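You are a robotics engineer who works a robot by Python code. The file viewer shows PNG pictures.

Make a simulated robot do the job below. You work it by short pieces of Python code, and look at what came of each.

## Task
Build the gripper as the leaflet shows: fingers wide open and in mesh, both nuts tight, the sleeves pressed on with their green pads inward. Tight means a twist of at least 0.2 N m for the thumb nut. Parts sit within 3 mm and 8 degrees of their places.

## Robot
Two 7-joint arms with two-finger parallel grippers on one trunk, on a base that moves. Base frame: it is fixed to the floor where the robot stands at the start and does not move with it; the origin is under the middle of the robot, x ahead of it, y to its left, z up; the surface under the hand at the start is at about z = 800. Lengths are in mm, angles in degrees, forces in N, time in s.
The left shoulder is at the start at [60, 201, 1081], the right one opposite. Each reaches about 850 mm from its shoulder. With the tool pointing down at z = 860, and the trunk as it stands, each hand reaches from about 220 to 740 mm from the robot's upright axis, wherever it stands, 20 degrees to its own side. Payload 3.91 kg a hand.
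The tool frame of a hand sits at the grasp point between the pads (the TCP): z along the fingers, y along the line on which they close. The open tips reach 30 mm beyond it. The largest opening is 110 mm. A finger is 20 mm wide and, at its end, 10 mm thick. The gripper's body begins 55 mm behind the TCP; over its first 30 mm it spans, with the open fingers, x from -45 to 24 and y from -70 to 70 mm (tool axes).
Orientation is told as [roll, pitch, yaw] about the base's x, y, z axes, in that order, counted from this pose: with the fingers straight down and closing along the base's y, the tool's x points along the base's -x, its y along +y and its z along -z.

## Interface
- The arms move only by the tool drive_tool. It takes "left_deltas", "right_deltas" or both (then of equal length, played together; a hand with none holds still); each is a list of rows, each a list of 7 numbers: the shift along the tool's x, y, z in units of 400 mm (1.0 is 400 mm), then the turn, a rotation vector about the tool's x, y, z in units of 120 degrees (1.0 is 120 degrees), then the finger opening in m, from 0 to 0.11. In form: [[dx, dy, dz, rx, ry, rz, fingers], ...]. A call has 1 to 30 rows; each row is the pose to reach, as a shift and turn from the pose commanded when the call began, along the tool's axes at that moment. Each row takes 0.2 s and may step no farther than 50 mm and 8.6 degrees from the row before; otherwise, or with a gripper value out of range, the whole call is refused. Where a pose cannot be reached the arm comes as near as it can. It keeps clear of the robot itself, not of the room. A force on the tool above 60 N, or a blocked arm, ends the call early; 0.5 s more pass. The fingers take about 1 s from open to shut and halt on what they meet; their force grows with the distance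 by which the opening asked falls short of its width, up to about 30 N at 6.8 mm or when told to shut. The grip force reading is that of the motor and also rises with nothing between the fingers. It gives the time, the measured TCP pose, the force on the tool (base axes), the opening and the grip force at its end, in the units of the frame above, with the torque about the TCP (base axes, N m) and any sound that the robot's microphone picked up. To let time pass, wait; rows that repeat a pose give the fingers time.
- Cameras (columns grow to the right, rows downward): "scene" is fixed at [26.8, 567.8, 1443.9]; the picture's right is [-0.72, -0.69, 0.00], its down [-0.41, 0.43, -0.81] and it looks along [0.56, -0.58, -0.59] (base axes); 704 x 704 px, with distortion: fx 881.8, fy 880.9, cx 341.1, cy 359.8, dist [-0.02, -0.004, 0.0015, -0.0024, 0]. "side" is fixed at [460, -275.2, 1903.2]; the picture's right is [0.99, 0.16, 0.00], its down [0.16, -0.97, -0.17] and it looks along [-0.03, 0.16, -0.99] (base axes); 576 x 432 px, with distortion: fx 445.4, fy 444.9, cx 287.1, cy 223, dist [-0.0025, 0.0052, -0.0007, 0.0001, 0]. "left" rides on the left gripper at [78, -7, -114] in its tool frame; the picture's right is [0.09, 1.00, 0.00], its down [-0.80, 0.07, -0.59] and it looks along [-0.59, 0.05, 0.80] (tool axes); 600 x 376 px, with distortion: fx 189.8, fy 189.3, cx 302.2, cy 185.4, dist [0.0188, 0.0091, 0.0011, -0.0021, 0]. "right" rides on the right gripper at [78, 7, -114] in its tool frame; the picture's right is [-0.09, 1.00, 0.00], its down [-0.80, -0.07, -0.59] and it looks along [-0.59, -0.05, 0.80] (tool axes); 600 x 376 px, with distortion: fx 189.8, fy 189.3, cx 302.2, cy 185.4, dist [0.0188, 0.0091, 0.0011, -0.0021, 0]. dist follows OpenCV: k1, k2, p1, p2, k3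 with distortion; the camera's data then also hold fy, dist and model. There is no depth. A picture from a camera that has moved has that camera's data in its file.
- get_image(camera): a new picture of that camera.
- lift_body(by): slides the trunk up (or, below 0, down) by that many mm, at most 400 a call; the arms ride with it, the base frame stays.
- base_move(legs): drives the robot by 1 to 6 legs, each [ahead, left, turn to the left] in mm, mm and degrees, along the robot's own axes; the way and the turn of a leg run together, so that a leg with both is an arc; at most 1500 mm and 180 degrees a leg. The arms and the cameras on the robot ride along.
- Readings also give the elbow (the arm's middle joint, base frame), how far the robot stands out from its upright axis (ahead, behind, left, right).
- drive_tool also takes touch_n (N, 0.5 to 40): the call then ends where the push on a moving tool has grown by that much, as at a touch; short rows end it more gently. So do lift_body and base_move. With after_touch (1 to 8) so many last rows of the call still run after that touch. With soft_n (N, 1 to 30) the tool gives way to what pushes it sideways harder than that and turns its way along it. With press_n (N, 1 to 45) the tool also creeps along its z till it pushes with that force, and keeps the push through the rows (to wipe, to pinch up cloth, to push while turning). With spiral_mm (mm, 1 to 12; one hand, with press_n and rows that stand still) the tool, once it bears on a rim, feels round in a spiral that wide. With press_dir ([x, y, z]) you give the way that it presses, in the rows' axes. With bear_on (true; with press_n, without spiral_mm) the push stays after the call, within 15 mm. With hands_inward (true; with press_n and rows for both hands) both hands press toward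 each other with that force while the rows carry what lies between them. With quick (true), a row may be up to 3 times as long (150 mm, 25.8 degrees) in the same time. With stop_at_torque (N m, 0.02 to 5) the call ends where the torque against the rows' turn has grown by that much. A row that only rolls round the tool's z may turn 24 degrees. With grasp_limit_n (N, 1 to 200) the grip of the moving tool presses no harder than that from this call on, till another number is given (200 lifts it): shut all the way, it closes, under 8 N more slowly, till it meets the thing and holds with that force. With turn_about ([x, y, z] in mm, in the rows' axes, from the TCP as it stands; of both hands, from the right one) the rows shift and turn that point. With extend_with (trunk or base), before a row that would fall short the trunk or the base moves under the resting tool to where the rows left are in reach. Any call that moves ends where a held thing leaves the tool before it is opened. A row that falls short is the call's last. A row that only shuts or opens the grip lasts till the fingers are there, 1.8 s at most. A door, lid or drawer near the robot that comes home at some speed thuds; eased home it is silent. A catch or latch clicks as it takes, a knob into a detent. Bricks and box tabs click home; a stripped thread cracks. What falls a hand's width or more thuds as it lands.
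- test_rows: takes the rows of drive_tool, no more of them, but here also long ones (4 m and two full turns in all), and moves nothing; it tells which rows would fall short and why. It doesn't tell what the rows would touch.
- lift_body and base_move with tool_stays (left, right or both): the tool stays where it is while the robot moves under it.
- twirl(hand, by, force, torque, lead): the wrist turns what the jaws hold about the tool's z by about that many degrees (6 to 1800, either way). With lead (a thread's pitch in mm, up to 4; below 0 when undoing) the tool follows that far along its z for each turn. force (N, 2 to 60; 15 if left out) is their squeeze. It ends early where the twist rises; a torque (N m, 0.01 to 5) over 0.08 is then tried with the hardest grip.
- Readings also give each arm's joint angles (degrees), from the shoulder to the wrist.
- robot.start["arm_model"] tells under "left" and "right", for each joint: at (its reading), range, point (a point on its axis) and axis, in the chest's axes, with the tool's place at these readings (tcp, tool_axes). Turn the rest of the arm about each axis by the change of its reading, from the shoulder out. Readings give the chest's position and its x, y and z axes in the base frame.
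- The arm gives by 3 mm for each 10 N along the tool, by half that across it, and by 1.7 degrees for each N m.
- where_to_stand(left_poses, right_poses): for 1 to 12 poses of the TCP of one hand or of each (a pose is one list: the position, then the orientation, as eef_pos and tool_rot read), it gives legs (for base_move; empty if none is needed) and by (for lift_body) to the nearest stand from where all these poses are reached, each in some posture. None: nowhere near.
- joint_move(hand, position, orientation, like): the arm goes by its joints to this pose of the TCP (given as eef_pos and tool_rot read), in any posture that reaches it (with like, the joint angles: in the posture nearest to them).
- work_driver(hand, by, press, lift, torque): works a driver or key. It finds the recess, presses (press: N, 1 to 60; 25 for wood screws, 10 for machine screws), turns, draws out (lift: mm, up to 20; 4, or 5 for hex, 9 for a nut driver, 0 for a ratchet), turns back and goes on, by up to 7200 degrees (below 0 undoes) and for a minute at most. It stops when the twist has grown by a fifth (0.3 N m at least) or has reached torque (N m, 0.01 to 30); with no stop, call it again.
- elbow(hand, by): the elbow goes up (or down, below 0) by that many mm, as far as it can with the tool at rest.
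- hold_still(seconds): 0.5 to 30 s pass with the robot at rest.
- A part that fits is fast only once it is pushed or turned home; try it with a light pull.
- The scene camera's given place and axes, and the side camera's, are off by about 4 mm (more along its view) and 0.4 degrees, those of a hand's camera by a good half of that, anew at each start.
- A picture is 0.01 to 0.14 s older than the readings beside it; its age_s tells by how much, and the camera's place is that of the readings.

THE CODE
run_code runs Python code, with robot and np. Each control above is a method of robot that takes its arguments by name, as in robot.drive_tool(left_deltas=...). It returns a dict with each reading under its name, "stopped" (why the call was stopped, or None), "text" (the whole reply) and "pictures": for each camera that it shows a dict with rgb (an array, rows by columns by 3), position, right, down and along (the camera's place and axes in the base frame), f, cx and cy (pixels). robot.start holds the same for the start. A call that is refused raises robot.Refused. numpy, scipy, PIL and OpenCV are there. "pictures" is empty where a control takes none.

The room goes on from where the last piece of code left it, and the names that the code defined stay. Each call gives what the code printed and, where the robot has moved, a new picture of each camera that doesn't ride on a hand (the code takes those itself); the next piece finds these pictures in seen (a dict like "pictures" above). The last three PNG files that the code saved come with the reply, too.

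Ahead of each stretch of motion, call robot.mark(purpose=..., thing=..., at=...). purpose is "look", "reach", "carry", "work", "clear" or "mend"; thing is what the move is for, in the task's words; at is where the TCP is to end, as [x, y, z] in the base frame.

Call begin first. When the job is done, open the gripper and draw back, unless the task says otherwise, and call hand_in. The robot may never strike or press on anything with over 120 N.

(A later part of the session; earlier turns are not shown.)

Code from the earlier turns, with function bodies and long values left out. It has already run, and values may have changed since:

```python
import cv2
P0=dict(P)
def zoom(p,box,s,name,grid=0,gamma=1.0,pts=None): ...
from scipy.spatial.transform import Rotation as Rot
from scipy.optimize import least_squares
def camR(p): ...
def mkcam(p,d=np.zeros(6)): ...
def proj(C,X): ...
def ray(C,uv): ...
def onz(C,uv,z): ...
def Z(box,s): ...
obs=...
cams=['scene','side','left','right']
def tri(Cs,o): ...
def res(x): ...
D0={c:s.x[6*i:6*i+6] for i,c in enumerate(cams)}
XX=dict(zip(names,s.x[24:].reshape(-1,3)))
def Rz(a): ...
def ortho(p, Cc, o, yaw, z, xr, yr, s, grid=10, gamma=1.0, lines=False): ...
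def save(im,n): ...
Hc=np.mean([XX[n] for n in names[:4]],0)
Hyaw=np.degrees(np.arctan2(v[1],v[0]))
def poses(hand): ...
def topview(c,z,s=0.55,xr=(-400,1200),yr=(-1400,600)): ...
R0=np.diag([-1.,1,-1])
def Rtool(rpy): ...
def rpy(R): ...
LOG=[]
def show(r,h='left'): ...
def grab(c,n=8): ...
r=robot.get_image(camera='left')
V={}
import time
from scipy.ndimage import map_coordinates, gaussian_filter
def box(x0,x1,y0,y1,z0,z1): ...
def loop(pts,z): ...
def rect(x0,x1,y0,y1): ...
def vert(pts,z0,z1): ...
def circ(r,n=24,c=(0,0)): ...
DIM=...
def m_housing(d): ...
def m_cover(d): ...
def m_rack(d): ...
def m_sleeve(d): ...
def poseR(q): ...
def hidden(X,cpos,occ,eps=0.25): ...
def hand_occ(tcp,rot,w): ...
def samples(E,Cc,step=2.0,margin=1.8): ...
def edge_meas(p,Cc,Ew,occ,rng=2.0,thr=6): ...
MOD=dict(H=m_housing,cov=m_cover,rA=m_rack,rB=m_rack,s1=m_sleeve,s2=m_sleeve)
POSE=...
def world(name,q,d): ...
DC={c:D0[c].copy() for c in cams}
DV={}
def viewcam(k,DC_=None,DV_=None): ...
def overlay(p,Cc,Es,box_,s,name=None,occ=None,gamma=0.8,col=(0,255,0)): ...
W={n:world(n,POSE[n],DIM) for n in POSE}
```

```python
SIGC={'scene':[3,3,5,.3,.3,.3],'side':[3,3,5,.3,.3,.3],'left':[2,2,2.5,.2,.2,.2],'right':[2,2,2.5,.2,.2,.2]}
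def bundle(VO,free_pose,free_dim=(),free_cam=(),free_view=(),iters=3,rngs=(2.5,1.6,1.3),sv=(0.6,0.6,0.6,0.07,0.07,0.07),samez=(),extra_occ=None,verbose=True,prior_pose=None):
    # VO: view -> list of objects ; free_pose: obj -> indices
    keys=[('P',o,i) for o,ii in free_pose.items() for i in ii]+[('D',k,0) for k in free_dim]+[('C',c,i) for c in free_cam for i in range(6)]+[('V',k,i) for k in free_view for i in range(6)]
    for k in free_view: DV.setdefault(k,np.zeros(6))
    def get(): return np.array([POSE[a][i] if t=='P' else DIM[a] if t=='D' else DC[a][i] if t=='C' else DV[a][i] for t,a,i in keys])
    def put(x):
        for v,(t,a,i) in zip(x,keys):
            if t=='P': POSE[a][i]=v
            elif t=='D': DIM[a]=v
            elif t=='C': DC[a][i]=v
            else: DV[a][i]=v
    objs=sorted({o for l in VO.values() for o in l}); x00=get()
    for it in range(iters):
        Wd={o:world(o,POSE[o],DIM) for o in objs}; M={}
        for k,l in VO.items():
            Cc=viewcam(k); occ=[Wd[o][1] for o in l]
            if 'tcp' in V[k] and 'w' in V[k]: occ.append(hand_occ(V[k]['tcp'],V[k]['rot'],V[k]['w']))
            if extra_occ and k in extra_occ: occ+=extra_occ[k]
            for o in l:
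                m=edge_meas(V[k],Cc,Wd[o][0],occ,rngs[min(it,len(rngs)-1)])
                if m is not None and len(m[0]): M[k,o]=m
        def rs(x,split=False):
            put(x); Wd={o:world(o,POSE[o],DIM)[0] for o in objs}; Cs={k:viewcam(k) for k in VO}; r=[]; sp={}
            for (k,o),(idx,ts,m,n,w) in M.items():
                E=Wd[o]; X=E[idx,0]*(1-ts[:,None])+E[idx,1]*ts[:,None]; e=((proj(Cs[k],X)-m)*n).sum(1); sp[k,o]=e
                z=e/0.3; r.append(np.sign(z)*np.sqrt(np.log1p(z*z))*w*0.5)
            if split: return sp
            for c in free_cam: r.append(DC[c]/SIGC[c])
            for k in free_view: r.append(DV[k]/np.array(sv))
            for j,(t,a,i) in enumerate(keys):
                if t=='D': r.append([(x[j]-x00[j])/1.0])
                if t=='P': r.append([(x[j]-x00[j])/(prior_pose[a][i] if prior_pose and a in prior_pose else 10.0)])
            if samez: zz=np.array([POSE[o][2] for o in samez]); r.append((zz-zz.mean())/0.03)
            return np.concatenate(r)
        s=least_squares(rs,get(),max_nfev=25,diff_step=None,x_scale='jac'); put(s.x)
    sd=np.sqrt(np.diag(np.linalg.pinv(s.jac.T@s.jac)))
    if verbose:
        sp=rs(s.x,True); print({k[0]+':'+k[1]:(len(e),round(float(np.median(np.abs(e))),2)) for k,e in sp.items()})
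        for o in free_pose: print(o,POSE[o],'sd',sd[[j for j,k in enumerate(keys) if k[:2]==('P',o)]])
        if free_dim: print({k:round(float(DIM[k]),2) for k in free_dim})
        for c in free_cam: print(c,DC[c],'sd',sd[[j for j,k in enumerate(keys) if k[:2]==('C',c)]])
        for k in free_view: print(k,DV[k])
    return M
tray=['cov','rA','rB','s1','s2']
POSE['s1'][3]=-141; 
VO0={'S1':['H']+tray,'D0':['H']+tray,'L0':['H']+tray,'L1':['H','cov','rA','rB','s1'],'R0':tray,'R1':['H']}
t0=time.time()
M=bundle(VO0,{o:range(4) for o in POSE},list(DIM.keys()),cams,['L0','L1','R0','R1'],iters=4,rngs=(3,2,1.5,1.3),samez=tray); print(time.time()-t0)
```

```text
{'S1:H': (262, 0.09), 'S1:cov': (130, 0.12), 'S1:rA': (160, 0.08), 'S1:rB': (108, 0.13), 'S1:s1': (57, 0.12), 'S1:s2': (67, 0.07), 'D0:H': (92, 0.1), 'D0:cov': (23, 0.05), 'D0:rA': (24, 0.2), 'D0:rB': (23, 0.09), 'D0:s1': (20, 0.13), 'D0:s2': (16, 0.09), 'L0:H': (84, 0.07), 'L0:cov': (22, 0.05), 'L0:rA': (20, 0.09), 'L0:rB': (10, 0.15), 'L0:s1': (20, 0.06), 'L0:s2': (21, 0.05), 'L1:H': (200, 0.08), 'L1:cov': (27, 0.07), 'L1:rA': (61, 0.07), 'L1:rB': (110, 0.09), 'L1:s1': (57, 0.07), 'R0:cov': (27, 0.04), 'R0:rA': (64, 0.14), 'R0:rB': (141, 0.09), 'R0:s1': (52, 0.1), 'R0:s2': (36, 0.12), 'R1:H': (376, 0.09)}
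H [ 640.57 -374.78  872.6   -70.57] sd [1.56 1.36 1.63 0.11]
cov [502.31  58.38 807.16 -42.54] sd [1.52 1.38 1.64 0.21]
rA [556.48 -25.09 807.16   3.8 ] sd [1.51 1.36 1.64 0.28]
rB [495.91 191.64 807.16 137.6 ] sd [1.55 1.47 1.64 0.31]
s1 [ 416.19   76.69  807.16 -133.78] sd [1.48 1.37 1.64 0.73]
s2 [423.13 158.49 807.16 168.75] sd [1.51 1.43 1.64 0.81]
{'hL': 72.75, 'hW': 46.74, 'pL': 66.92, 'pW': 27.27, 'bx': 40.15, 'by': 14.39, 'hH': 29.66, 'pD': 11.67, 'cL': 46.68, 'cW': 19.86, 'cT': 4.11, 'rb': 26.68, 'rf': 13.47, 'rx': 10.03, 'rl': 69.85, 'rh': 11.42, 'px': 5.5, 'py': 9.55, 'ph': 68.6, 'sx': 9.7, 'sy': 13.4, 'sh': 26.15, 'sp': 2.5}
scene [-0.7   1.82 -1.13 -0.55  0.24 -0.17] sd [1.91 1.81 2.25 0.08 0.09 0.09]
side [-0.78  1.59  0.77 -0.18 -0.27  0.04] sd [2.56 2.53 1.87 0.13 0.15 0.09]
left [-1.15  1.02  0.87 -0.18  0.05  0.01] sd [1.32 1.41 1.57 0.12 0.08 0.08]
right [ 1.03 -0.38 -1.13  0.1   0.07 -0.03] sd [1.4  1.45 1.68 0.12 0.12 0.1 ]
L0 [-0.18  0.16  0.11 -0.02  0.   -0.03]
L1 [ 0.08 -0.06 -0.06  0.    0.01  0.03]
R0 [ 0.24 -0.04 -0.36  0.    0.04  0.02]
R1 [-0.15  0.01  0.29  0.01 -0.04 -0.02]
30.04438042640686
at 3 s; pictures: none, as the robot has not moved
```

```python
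CUR=dict(p=np.array([506.7,-382.5,1172.1]),rot=np.array([0,0,-0.7]),w=110.0,wc=110.0)
def upd(r):
    CUR.update(p=np.array(r['left_eef_pos'],float),rot=np.array(r['left_tool_rot'],float),w=r['left_gripper_width']); show(r); return r
def mkrows(ps,Rs,ws,p0=None,Rc=None):
    p0=CUR['p'] if p0 is None else p0; Rc=Rtool(CUR['rot']) if Rc is None else Rc
    return [[*map(float,Rc.T@(p-p0)/400),*map(float,np.degrees(Rot.from_matrix(Rc.T@R).as_rotvec())/120),float(np.clip(w/1000,0,0.11))] for p,R,w in zip(ps,Rs,ws)]
def bez(ctrl,t):
    from scipy.special import comb
    n=len(ctrl)-1; return sum(comb(n,i)*((1-t)**(n-i)*t**i)[:,None]*np.array(c,float) for i,c in enumerate(ctrl))
def plan(ctrl,rot,w=None,vmax=42,amax=7.5,wspan=(0,0.7),rspan=(0,1),nmin=2):
    # Bezier path from the present pose through control points, smooth speed
    w=CUR['wc'] if w is None else w
    t=np.linspace(0,1,400); B=bez([CUR['p']]+list(ctrl),t); sl=np.r_[0,np.cumsum(np.linalg.norm(np.diff(B,axis=0),axis=1))]; L=max(sl[-1],1e-6)
    r0=CUR['rot'].copy(); r1=np.array(rot,float)
    for n in range(nmin,61):
        u=np.arange(n+1)/n; k=min(0.3,2.5/n) if n>3 else 0.3
        uu=np.linspace(0,1,1001); v=np.minimum(1,np.minimum(uu,1-uu)/k+0.08); cs=np.r_[0,np.cumsum((v[1:]+v[:-1])/2)]; s=np.interp(u,uu,cs/cs[-1])
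        ps=np.stack([np.interp(s*L,sl,B[:,i]) for i in range(3)],1) if sl[-1]>1e-6 else np.repeat(B[:1],n+1,0)
        sr=np.clip((s-rspan[0])/(rspan[1]-rspan[0]),0,1); Rs=[Rtool(r0+(r1-r0)*a) for a in sr]
        da=max(np.degrees(Rot.from_matrix(a.T@b).magnitude()) for a,b in zip(Rs[:-1],Rs[1:]))
        if np.linalg.norm(np.diff(ps,axis=0),axis=1).max()<=vmax and da<=amax: break
    ws=CUR['wc']+(w-CUR['wc'])*np.clip((s-wspan[0])/(wspan[1]-wspan[0]),0,1)
    return ps[1:],Rs[1:],ws[1:]
def go(ctrl,rot,w=None,test=False,kw=None,**k):
    ps,Rs,ws=plan(ctrl,rot,w,**k); assert len(ps)<=30,len(ps)
    rows=mkrows(ps,Rs,ws)
    if test:
        print(len(rows),robot.test_rows(left_deltas=rows)['text']); return ps
    r=robot.drive_tool(left_deltas=rows,**(kw or {})); CUR['wc']=float(ws[-1]); return upd(r)
def grip(w,n=1,**kw):
    r=robot.drive_tool(left_deltas=[[0,0,0,0,0,0,w/1000]]*n,**kw); CUR['wc']=float(w); return upd(r)
def snap(k,n=12,others=('scene',)):
    V[k]=grab('left',n); V[k].update(tcp=CUR['p'].copy(),rot=CUR['rot'].copy(),w=CUR['w'])
    for c in others: V[k+c[:2]]=grab(c,4 if c!='right' else n)
    Rt=Rtool(CUR['rot']); print(k,'camera in tool',Rt.T@(V[k]['position']-CUR['p']))
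for n in ['gear','nut1','nut2','cov_knob','cov_h1','cov_h2']:
    o={ {'scene':'S1','side':'D0','left':'L0','right':'R0'}[c]:uv for c,uv in obs[n].items()}
    XX[n]=tri({k:viewcam(k) for k in o},o); print(n,XX[n])
G=XX['gear']
tgt=np.array([G[0],G[1],900])
ps=go([tgt+[-10,-60,90],tgt],[0,0,11.25],56,test=True); print(ps)
robot.mark(purpose='reach',thing='gear',at=[float(G[0]),float(G[1]),839])
go([tgt+[-10,-60,90],tgt],[0,0,11.25],56)
snap('L2')
zoom(V['L2'],(150,0,450,220),5,'a.png',10);
```

```text
gear [603.59  27.8  818.83]
nut1 [420.1  -18.04 830.4 ]
nut2 [618.24 -37.97 830.3 ]
cov_knob [502.48  58.61 821.48]
cov_h1 [527.12  85.7  812.15]
cov_h2 [477.41  31.36 811.87]
15 every row is in reach
[[ 509.06 -373.   1167.15]
 [ 514.76 -349.95 1155.05]
 [ 522.96 -316.77 1137.37]
 [ 531.24 -283.11 1119.09]
 [ 539.45 -249.61 1100.49]
 [ 547.58 -216.3  1081.52]
 [ 555.6  -183.21 1062.12]
 [ 563.5  -150.4  1042.2 ]
 [ 571.25 -117.94 1021.66]
 [ 578.79  -85.95 1000.32]
 [ 586.06  -54.62  977.93]
 [ 592.91  -24.3   954.09]
 [ 598.97    3.81  928.53]
 [ 602.45   21.39  908.83]
 [ 603.59   27.8   900.  ]]
t 6.8 stop None pos [603.9, 25.3, 900.0] rot [0.2, 0.1, 10.9] F [-0.2, -0.4, 0.3] T [0.02, -0.02, -0.05] w 56.2 gf 0.0
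   >> left joints allow a turn about the tool's z of: [180.0, -230.0]
L2 camera in tool [  75.82   -8.36 -114.8 ]
at 7 s; pictures: scene, side, a.png
```

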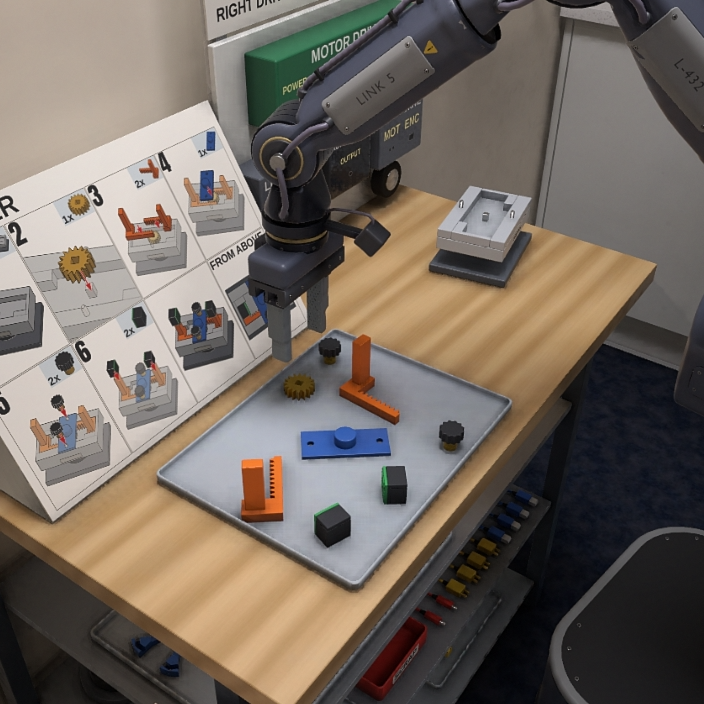

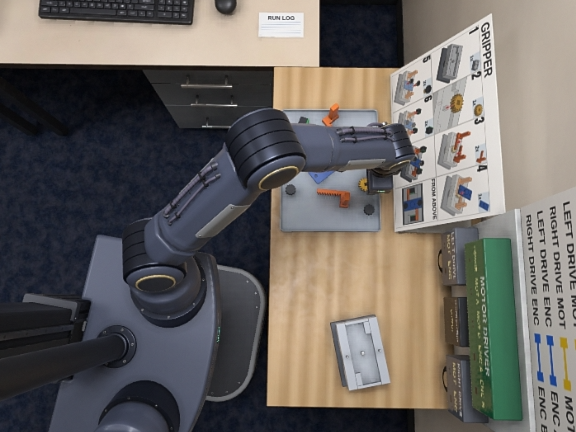

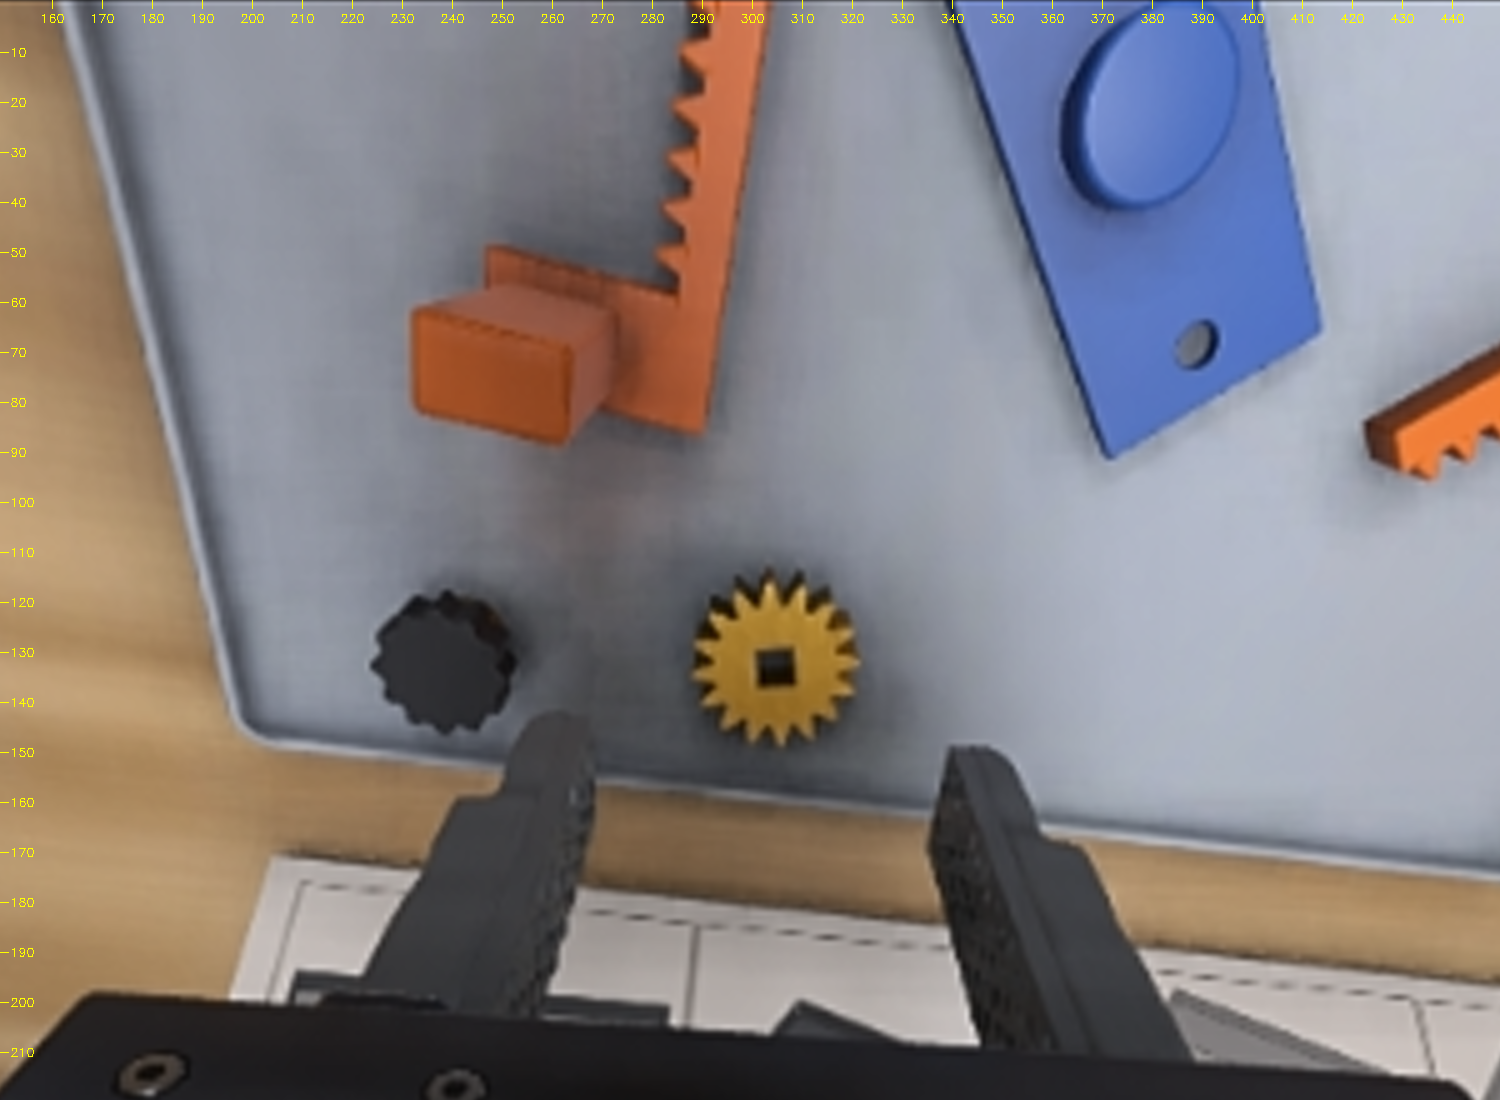

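```python
VO0['L2']=['cov','rA','rB']
M=bundle(VO0,{o:range(4) for o in POSE},list(DIM.keys()),cams,['L0','L1','L2','R0','R1'],iters=3,rngs=(2.5,1.5,1.3),samez=tray)
zt=POSE['rA'][2]
g=onz(viewcam('L2'),Z((150,0),5)(775,666),zt+11.5); print(g, onz(viewcam('S1'),obs['gear']['scene'],zt+11.5))
save(np.hstack([ortho(V[k],viewcam(k),g,0,g[2],(-25,25),(-25,25),16,5,0.8) for k in ['L2','S1']]),'a.png')
save(ortho(V['L2'],viewcam('L2'),POSE['rA'],POSE['rA'][3],zt+11.5,(-55,15),(-20,32),18,5,0.8),'b.png')
zoom(V['L2sc'],(255,270,345,410),9,'c.png',10,0.7);
```

```text
{'S1:H': (262, 0.09), 'S1:cov': (130, 0.13), 'S1:rA': (161, 0.08), 'S1:rB': (106, 0.14), 'S1:s1': (57, 0.13), 'S1:s2': (67, 0.08), 'D0:H': (92, 0.1), 'D0:cov': (23, 0.06), 'D0:rA': (24, 0.2), 'D0:rB': (21, 0.08), 'D0:s1': (20, 0.15), 'D0:s2': (16, 0.09), 'L0:H': (77, 0.08), 'L0:cov': (22, 0.07), 'L0:rA': (20, 0.09), 'L0:rB': (9, 0.12), 'L0:s1': (20, 0.07), 'L0:s2': (21, 0.06), 'L1:H': (200, 0.08), 'L1:cov': (27, 0.07), 'L1:rA': (61, 0.07), 'L1:rB': (110, 0.1), 'L1:s1': (57, 0.09), 'R0:cov': (27, 0.04), 'R0:rA': (64, 0.14), 'R0:rB': (141, 0.1), 'R0:s1': (52, 0.11), 'R0:s2': (36, 0.11), 'R1:H': (377, 0.09), 'L2:cov': (63, 0.07), 'L2:rA': (83, 0.18), 'L2:rB': (293, 0.06)}
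H [ 641.12 -374.98  872.35  -70.59] sd [1.5  1.33 1.56 0.11]
cov [503.1   58.49 806.76 -42.66] sd [1.39 1.27 1.56 0.17]
rA [557.18 -25.03 806.76   3.78] sd [1.39 1.27 1.56 0.23]
rB [496.73 191.87 806.76 137.62] sd [1.4  1.32 1.56 0.14]
s1 [ 416.87   76.93  806.76 -133.72] sd [1.36 1.26 1.56 0.73]
s2 [423.85 158.75 806.76 168.69] sd [1.38 1.29 1.56 0.81]
{'hL': 72.77, 'hW': 46.77, 'pL': 66.94, 'pW': 27.29, 'bx': 40.19, 'by': 14.43, 'hH': 29.64, 'pD': 11.63, 'cL': 46.72, 'cW': 19.87, 'cT': 4.13, 'rb': 26.72, 'rf': 13.47, 'rx': 10.02, 'rl': 70.01, 'rh': 11.56, 'px': 5.5, 'py': 9.5, 'ph': 68.67, 'sx': 9.71, 'sy': 13.41, 'sh': 26.2, 'sp': 2.5}
scene [-1.34  2.18 -1.26 -0.53  0.25 -0.12] sd [1.76 1.74 2.01 0.08 0.09 0.08]
side [-0.71  1.64  0.48 -0.18 -0.24  0.07] sd [2.56 2.53 1.8  0.13 0.14 0.09]
left [-0.64  1.63  0.65 -0.16  0.03  0.03] sd [1.27 1.29 1.52 0.08 0.07 0.08]
right [ 0.93 -0.28 -0.94  0.08  0.05  0.  ] sd [1.38 1.42 1.67 0.11 0.12 0.1 ]
L0 [-0.35  0.21  0.39 -0.03 -0.   -0.03]
L1 [-0.2  -0.16  0.17 -0.01 -0.03  0.02]
L2 [ 0.49  0.09 -0.52  0.02  0.04  0.01]
R0 [ 0.3  -0.01 -0.35  0.    0.05  0.02]
R1 [-0.22 -0.02  0.3   0.01 -0.04 -0.02]
[604.55  27.01 818.26] [604.14  27.42 818.26]
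at 7 s; pictures: a.png, b.png, c.png
```

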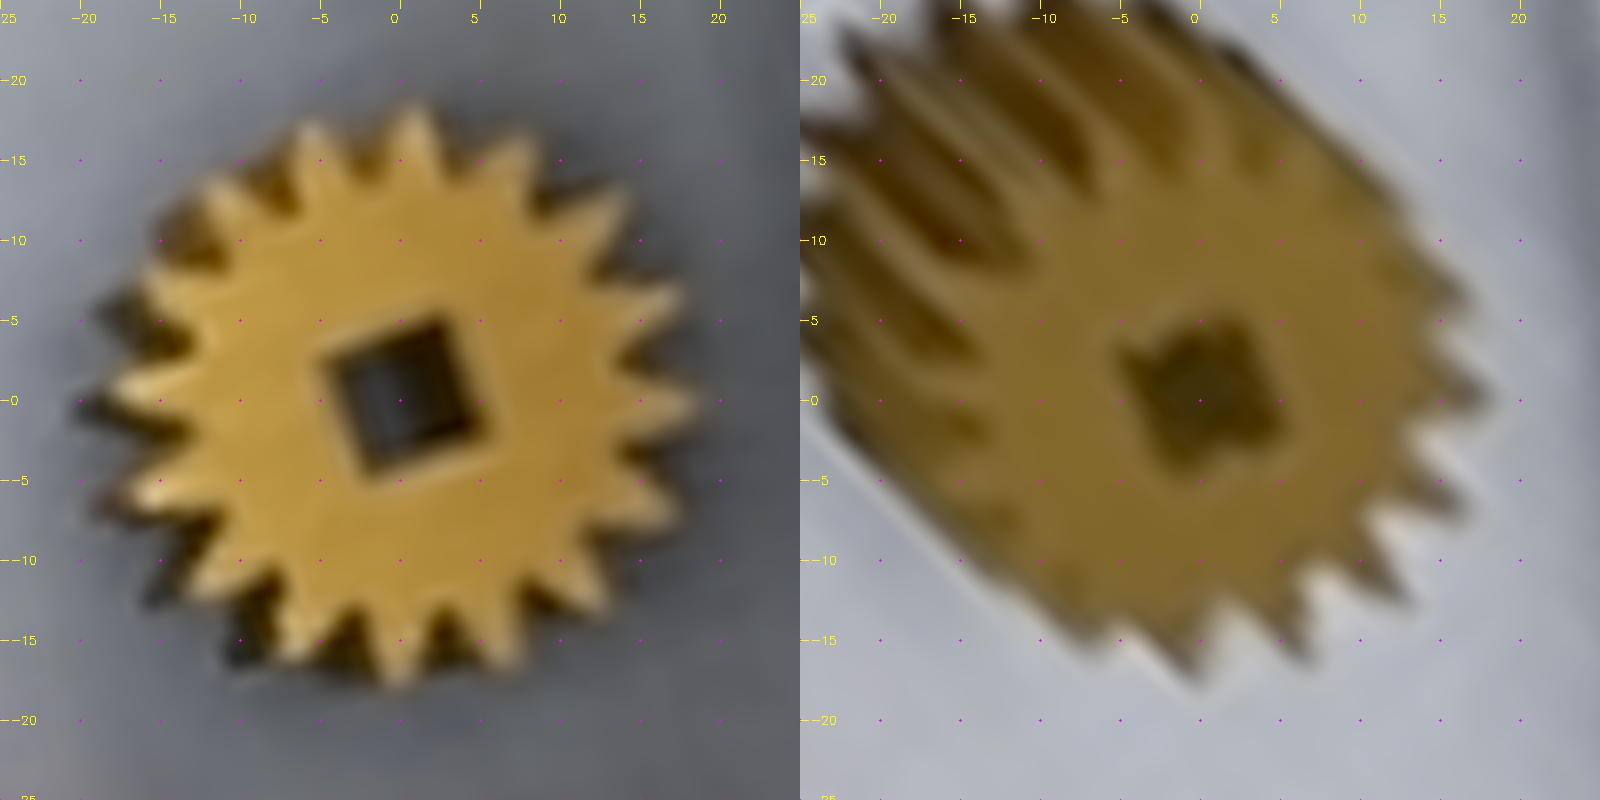

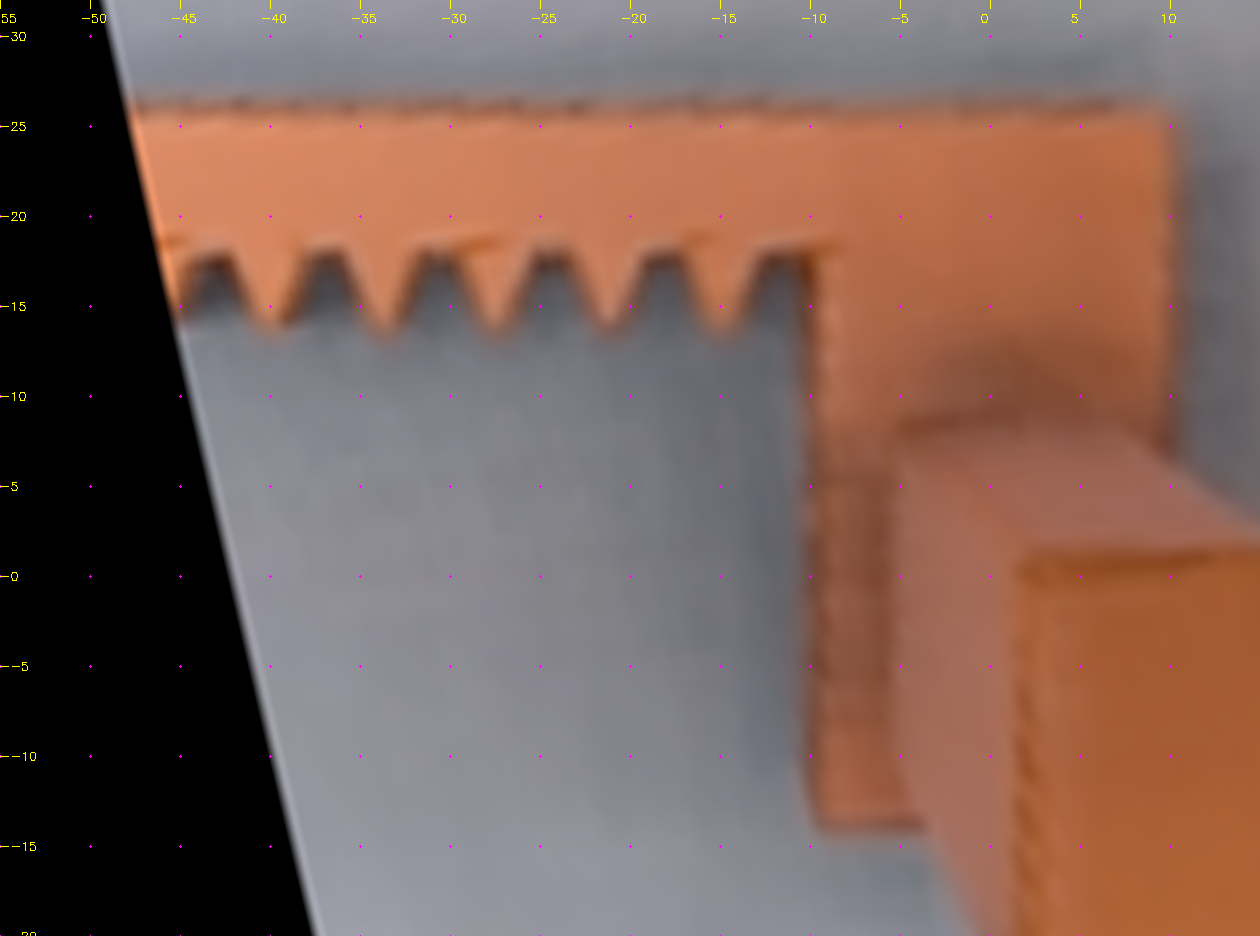

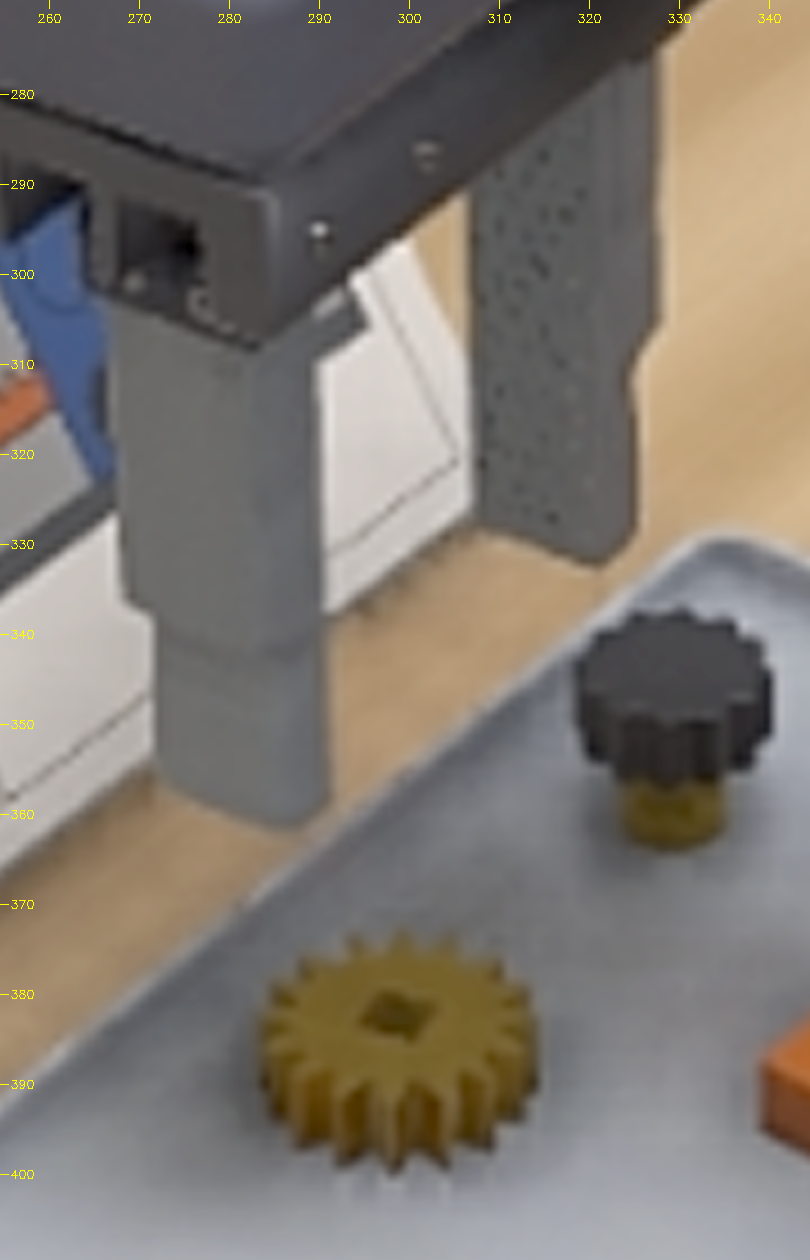

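```python
def finger_edges(tcp,rot,w,hw=10,zt=30):
    E=[]
    for sgn in(1,-1):
        o=[(-hw,sgn*w/2),(hw,sgn*w/2),(hw,sgn*(w/2+10)),(-hw,sgn*(w/2+10))]
        E+=loop(o,zt)+vert(o,-20,zt)
    return np.array(E,float)@Rtool(rot).T+tcp
FE=finger_edges(V['L2']['tcp'],V['L2']['rot'],56.2)
overlay(V['L2'],viewcam('L2'),[FE],(235,130,375,200),11,'a.png',gamma=0.6)
overlay(V['L2sc'],viewcam('L2sc'),[FE],(255,290,345,375),12,'b.png',gamma=0.7)
FE=finger_edges(V['L1']['tcp'],V['L1']['rot'],110)
overlay(V['L1'],viewcam('L1'),[FE],(200,130,400,200),8,'c.png',gamma=0.6);
```

```text
at 7 s; pictures: a.png, b.png, c.png
```

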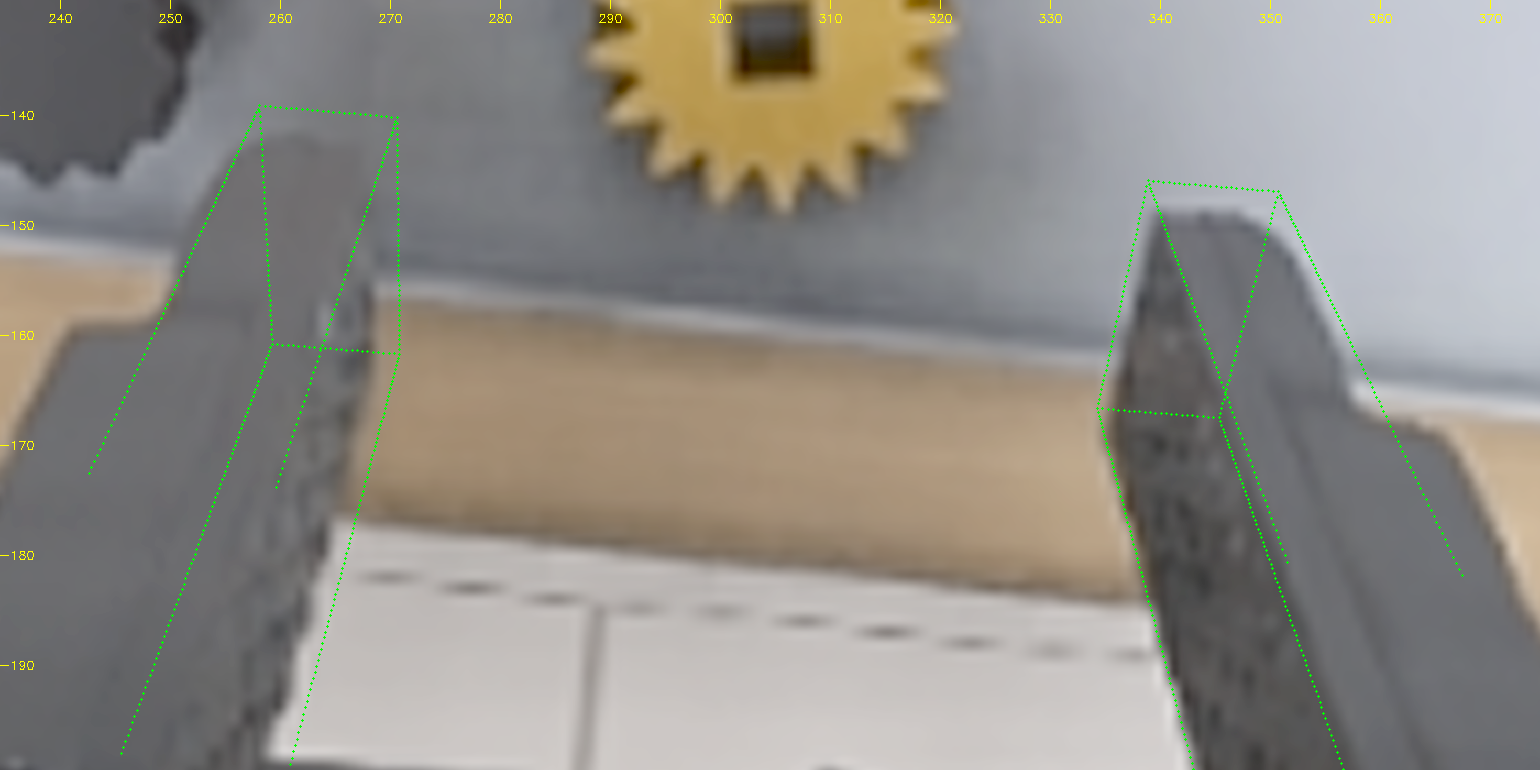

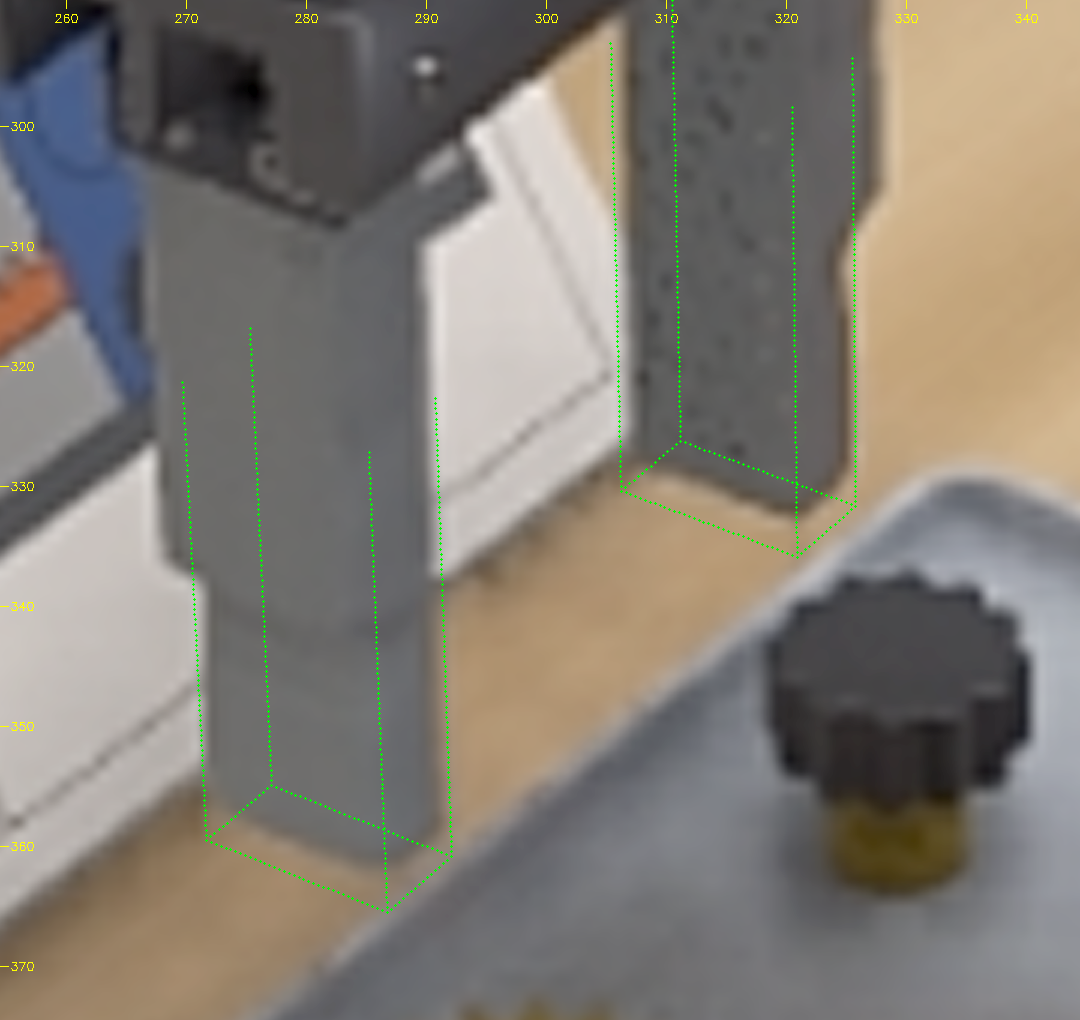

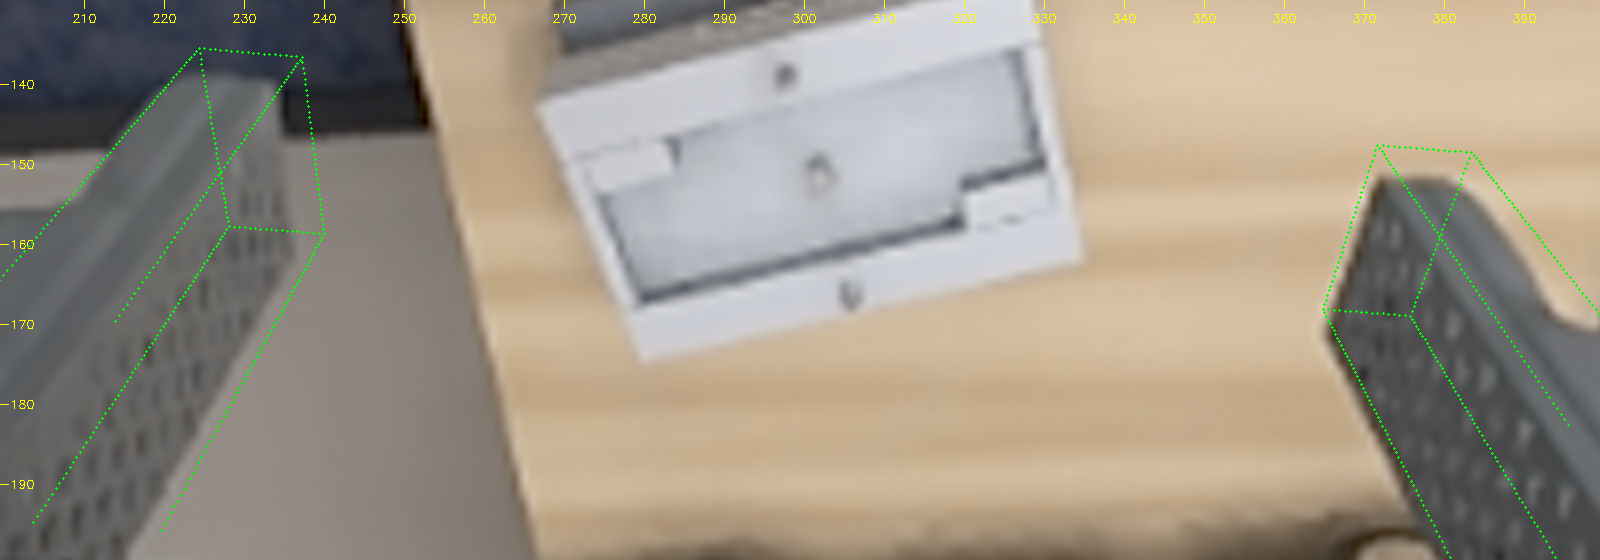

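```python
def fe_tool(w,hw):
    E=[]
    for sgn in(1,-1):
        y=sgn*w/2
        E+=[((-hw+1,y,30),(hw-1,y,30)),((-hw,y,27),(-hw,y,-10)),((hw,y+sgn*0.5,30),(hw,y+sgn*6,30))]
    return np.array(E,float)
# camera model with origin at the camera
def camonly(p): 
    return dict(R=np.eye(3),c=np.zeros(3),f=p['f'],fy=p['fy'],cx=p['cx'],cy=p['cy'],dist=np.array(p['dist']))
Rct=[]; 
for k in ['L0','L1','L2']:
    Cc=mkcam(V[k],DC['left']); Rt=Rtool(V[k]['rot']); Rct.append(Rt.T@Cc['R']); print(Rt.T@(Cc['c']-V[k]['tcp']), Rot.from_matrix(Rct[-1]).as_euler('xyz',degrees=True))
Rct0=Rot.from_matrix(np.array(Rct)).mean().as_matrix()
x=np.array([74.1,-7.6,-112.5,10,0,0])
def fcam(x,p): 
    Cc=camonly(p); Cc['c']=x[:3]; Cc['R']=Rz(x[5])@Rct0; return Cc
for it in range(3):
    MM={k:edge_meas(V[k],fcam(x,V[k]),fe_tool(V[k]['w']+x[4],x[3]),[],[2.5,1.5,1.2][it],4) for k in ['L0','L1','L2']}
    def rs(x):
        r=[]
        for k,(idx,ts,m,n,w) in MM.items():
            E=fe_tool(V[k]['w']+x[4],x[3]); X=E[idx,0]*(1-ts[:,None])+E[idx,1]*ts[:,None]; r.append(((proj(fcam(x,V[k]),X)-m)*n).sum(1)*w/0.3)
        return np.r_[np.concatenate(r),(x[3]-10)/0.5,x[4]/1,x[5]/0.2]
    s=least_squares(rs,x,loss='cauchy'); x=s.x; print(x,s.cost,len(s.fun),np.sqrt(np.diag(np.linalg.inv(s.jac.T@s.jac))))
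XF=x.copy()
overlay(V['L2'],fcam(x,V['L2']),[fe_tool(56.2+x[4],x[3])],(235,130,375,200),11,'a.png',gamma=0.6)
overlay(V['L1'],fcam(x,V['L1']),[fe_tool(110+x[4],x[3])],(200,130,400,200),8,'b.png',gamma=0.6);
```

```text
[  74.56   -7.38 -114.92] [-36.64  -0.    84.95]
[  73.46   -8.41 -115.84] [-36.52   0.04  85.01]
[  74.08   -8.84 -115.24] [-36.6    0.03  84.88]
[  74.84   -7.52 -112.14    9.72    1.47   -0.06] 15.559530745258582 146 [0.17 0.11 0.34 0.07 0.22 0.06]
[  74.81   -7.51 -112.1     9.73    1.45   -0.06] 10.72938110283338 142 [0.17 0.11 0.33 0.07 0.22 0.06]
[  74.8    -7.51 -112.1     9.73    1.45   -0.06] 10.726269825627806 142 [0.17 0.11 0.33 0.07 0.22 0.06]
at 7 s; pictures: a.png, b.png
```

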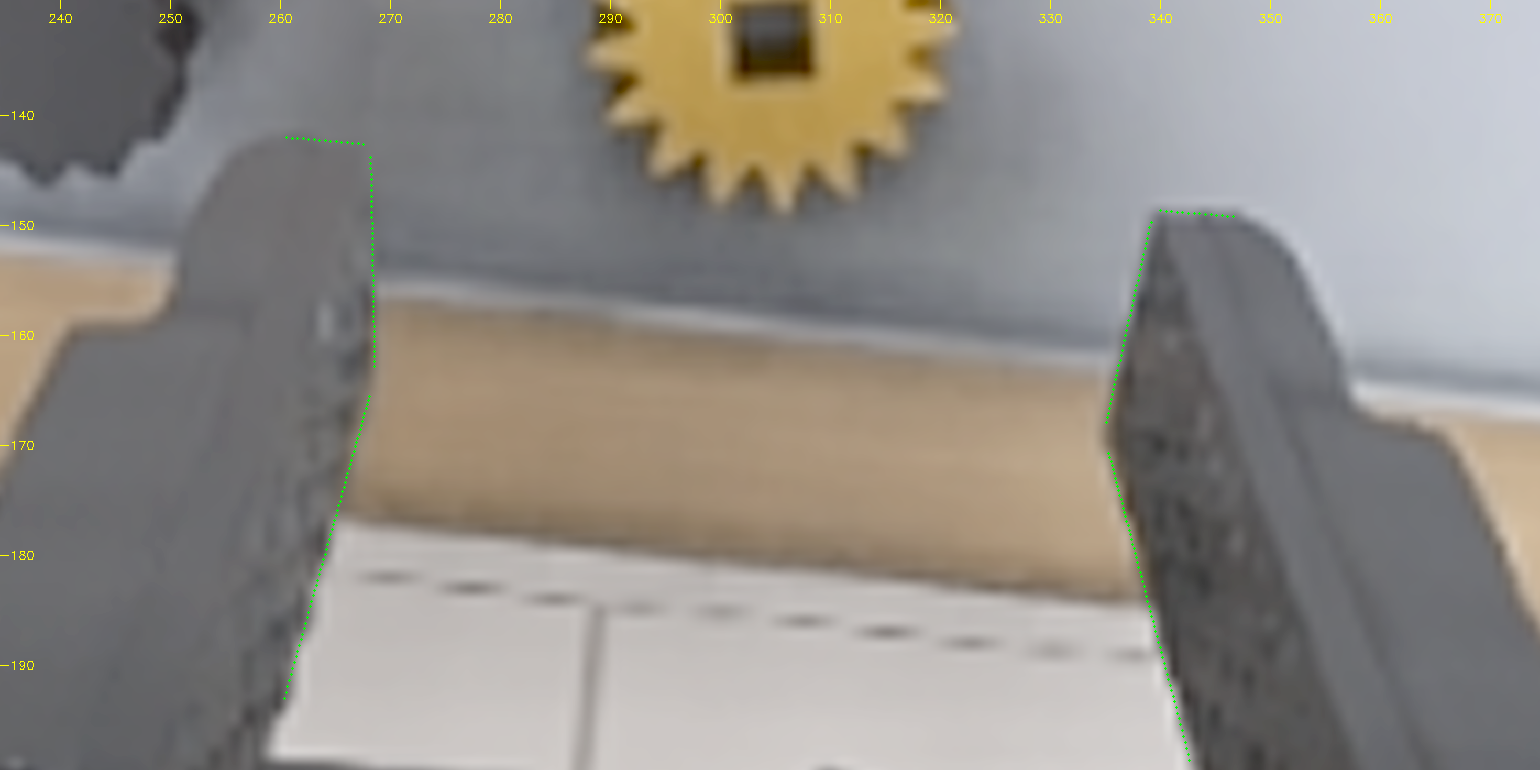

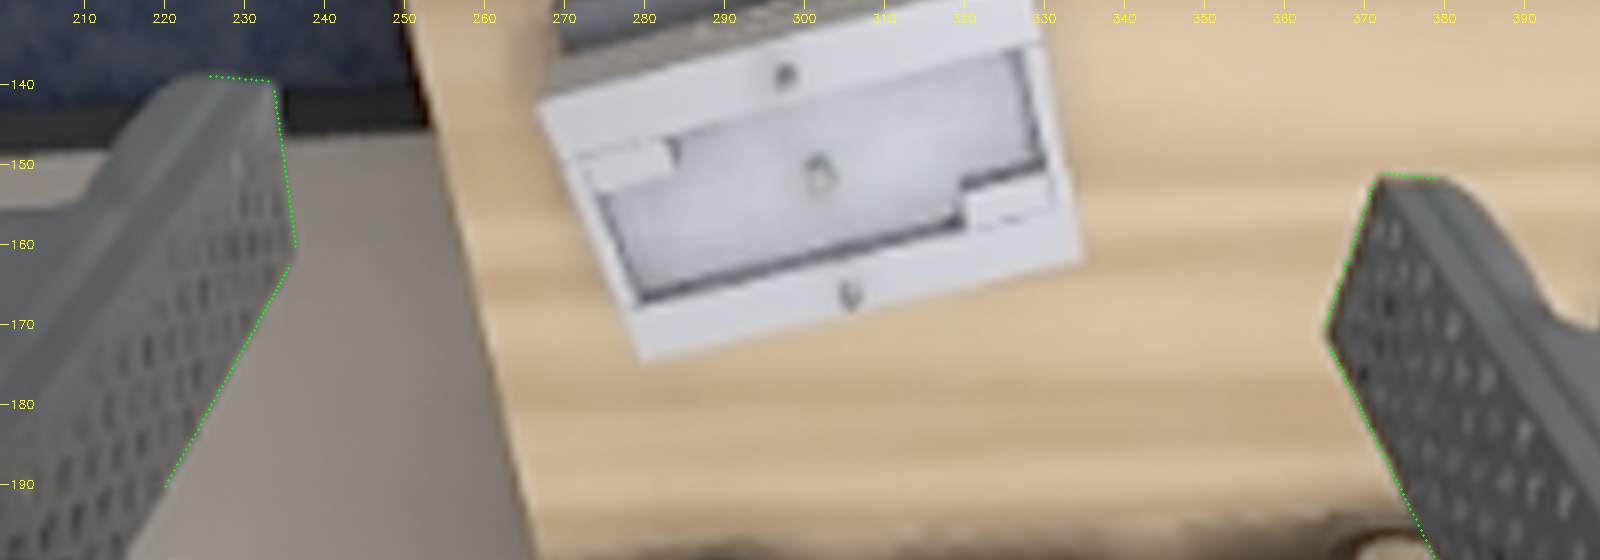

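```python
CT=XF[:3].copy(); RCT=Rz(XF[5])@Rct0
def vis(k):
    Cc=viewcam(k); Rt=Cc['R']@RCT.T; return Cc['c']-Rt@CT,Rt
def setvis(k):
    p,Rt=vis(k); e=rpy(Rt); e[2]+=360*np.round((CUR['rot'][2]-e[2])/360)
    print('vis',p,e,'reading',V[k]['tcp'],V[k]['rot']); CUR['p']=p; CUR['rot']=e
def upd(r):
    yaw0=CUR['rot'][2]
    show(r)
    p=robot.get_image(camera='left')['pictures']['left']; Cc=mkcam(p,DC['left']); Rt=Cc['R']@RCT.T
    CUR.update(p=Cc['c']-Rt@CT,rot=rpy(Rt),w=r['left_gripper_width'],read=np.array(r['left_eef_pos']),readrot=np.array(r['left_tool_rot']))
    print('   cam-derived',CUR['p'],CUR['rot']); return r
def snap(k,n=12,others=('scene',)):
    V[k]=grab('left',n); V[k].update(tcp=CUR['p'].copy(),rot=CUR['rot'].copy(),w=CUR['w'])
    for c in others: V[k+c[:2]]=grab(c,4 if c!='right' else n)
setvis('L2')
G=np.array([604.6,27.3,818.4])
robot.mark(purpose='reach',thing='gear',at=[604.6,27.3,835])
go([[G[0],G[1],870],[G[0],G[1],838.6]],[0,0,9.75],46,vmax=22)
snap('L3')
zoom(V['L3'],(235,110,375,210),9,'a.png',10,0.7)
zoom(V['L3sc'],(260,340,345,420),11,'b.png',10,0.7);
```

```text
vis [604.46  24.63 903.59] [ 0.25  0.11 10.92] reading [603.9  25.3 900. ] [ 0.2  0.1 10.9]
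t 8.1 stop None pos [605.3, 30.4, 836.3] rot [-0.1, 0.2, 10.2] F [-0.7, 0.7, 0.6] T [-0.01, 0.02, 0.01] w 46.1 gf 0.1
   >> left joints allow a turn about the tool's z of: [180.0, -230.0]
   cam-derived [604.08  29.65 837.67] [-0.14  0.11 10.04]
at 8 s; pictures: scene, side, a.png, b.png
```

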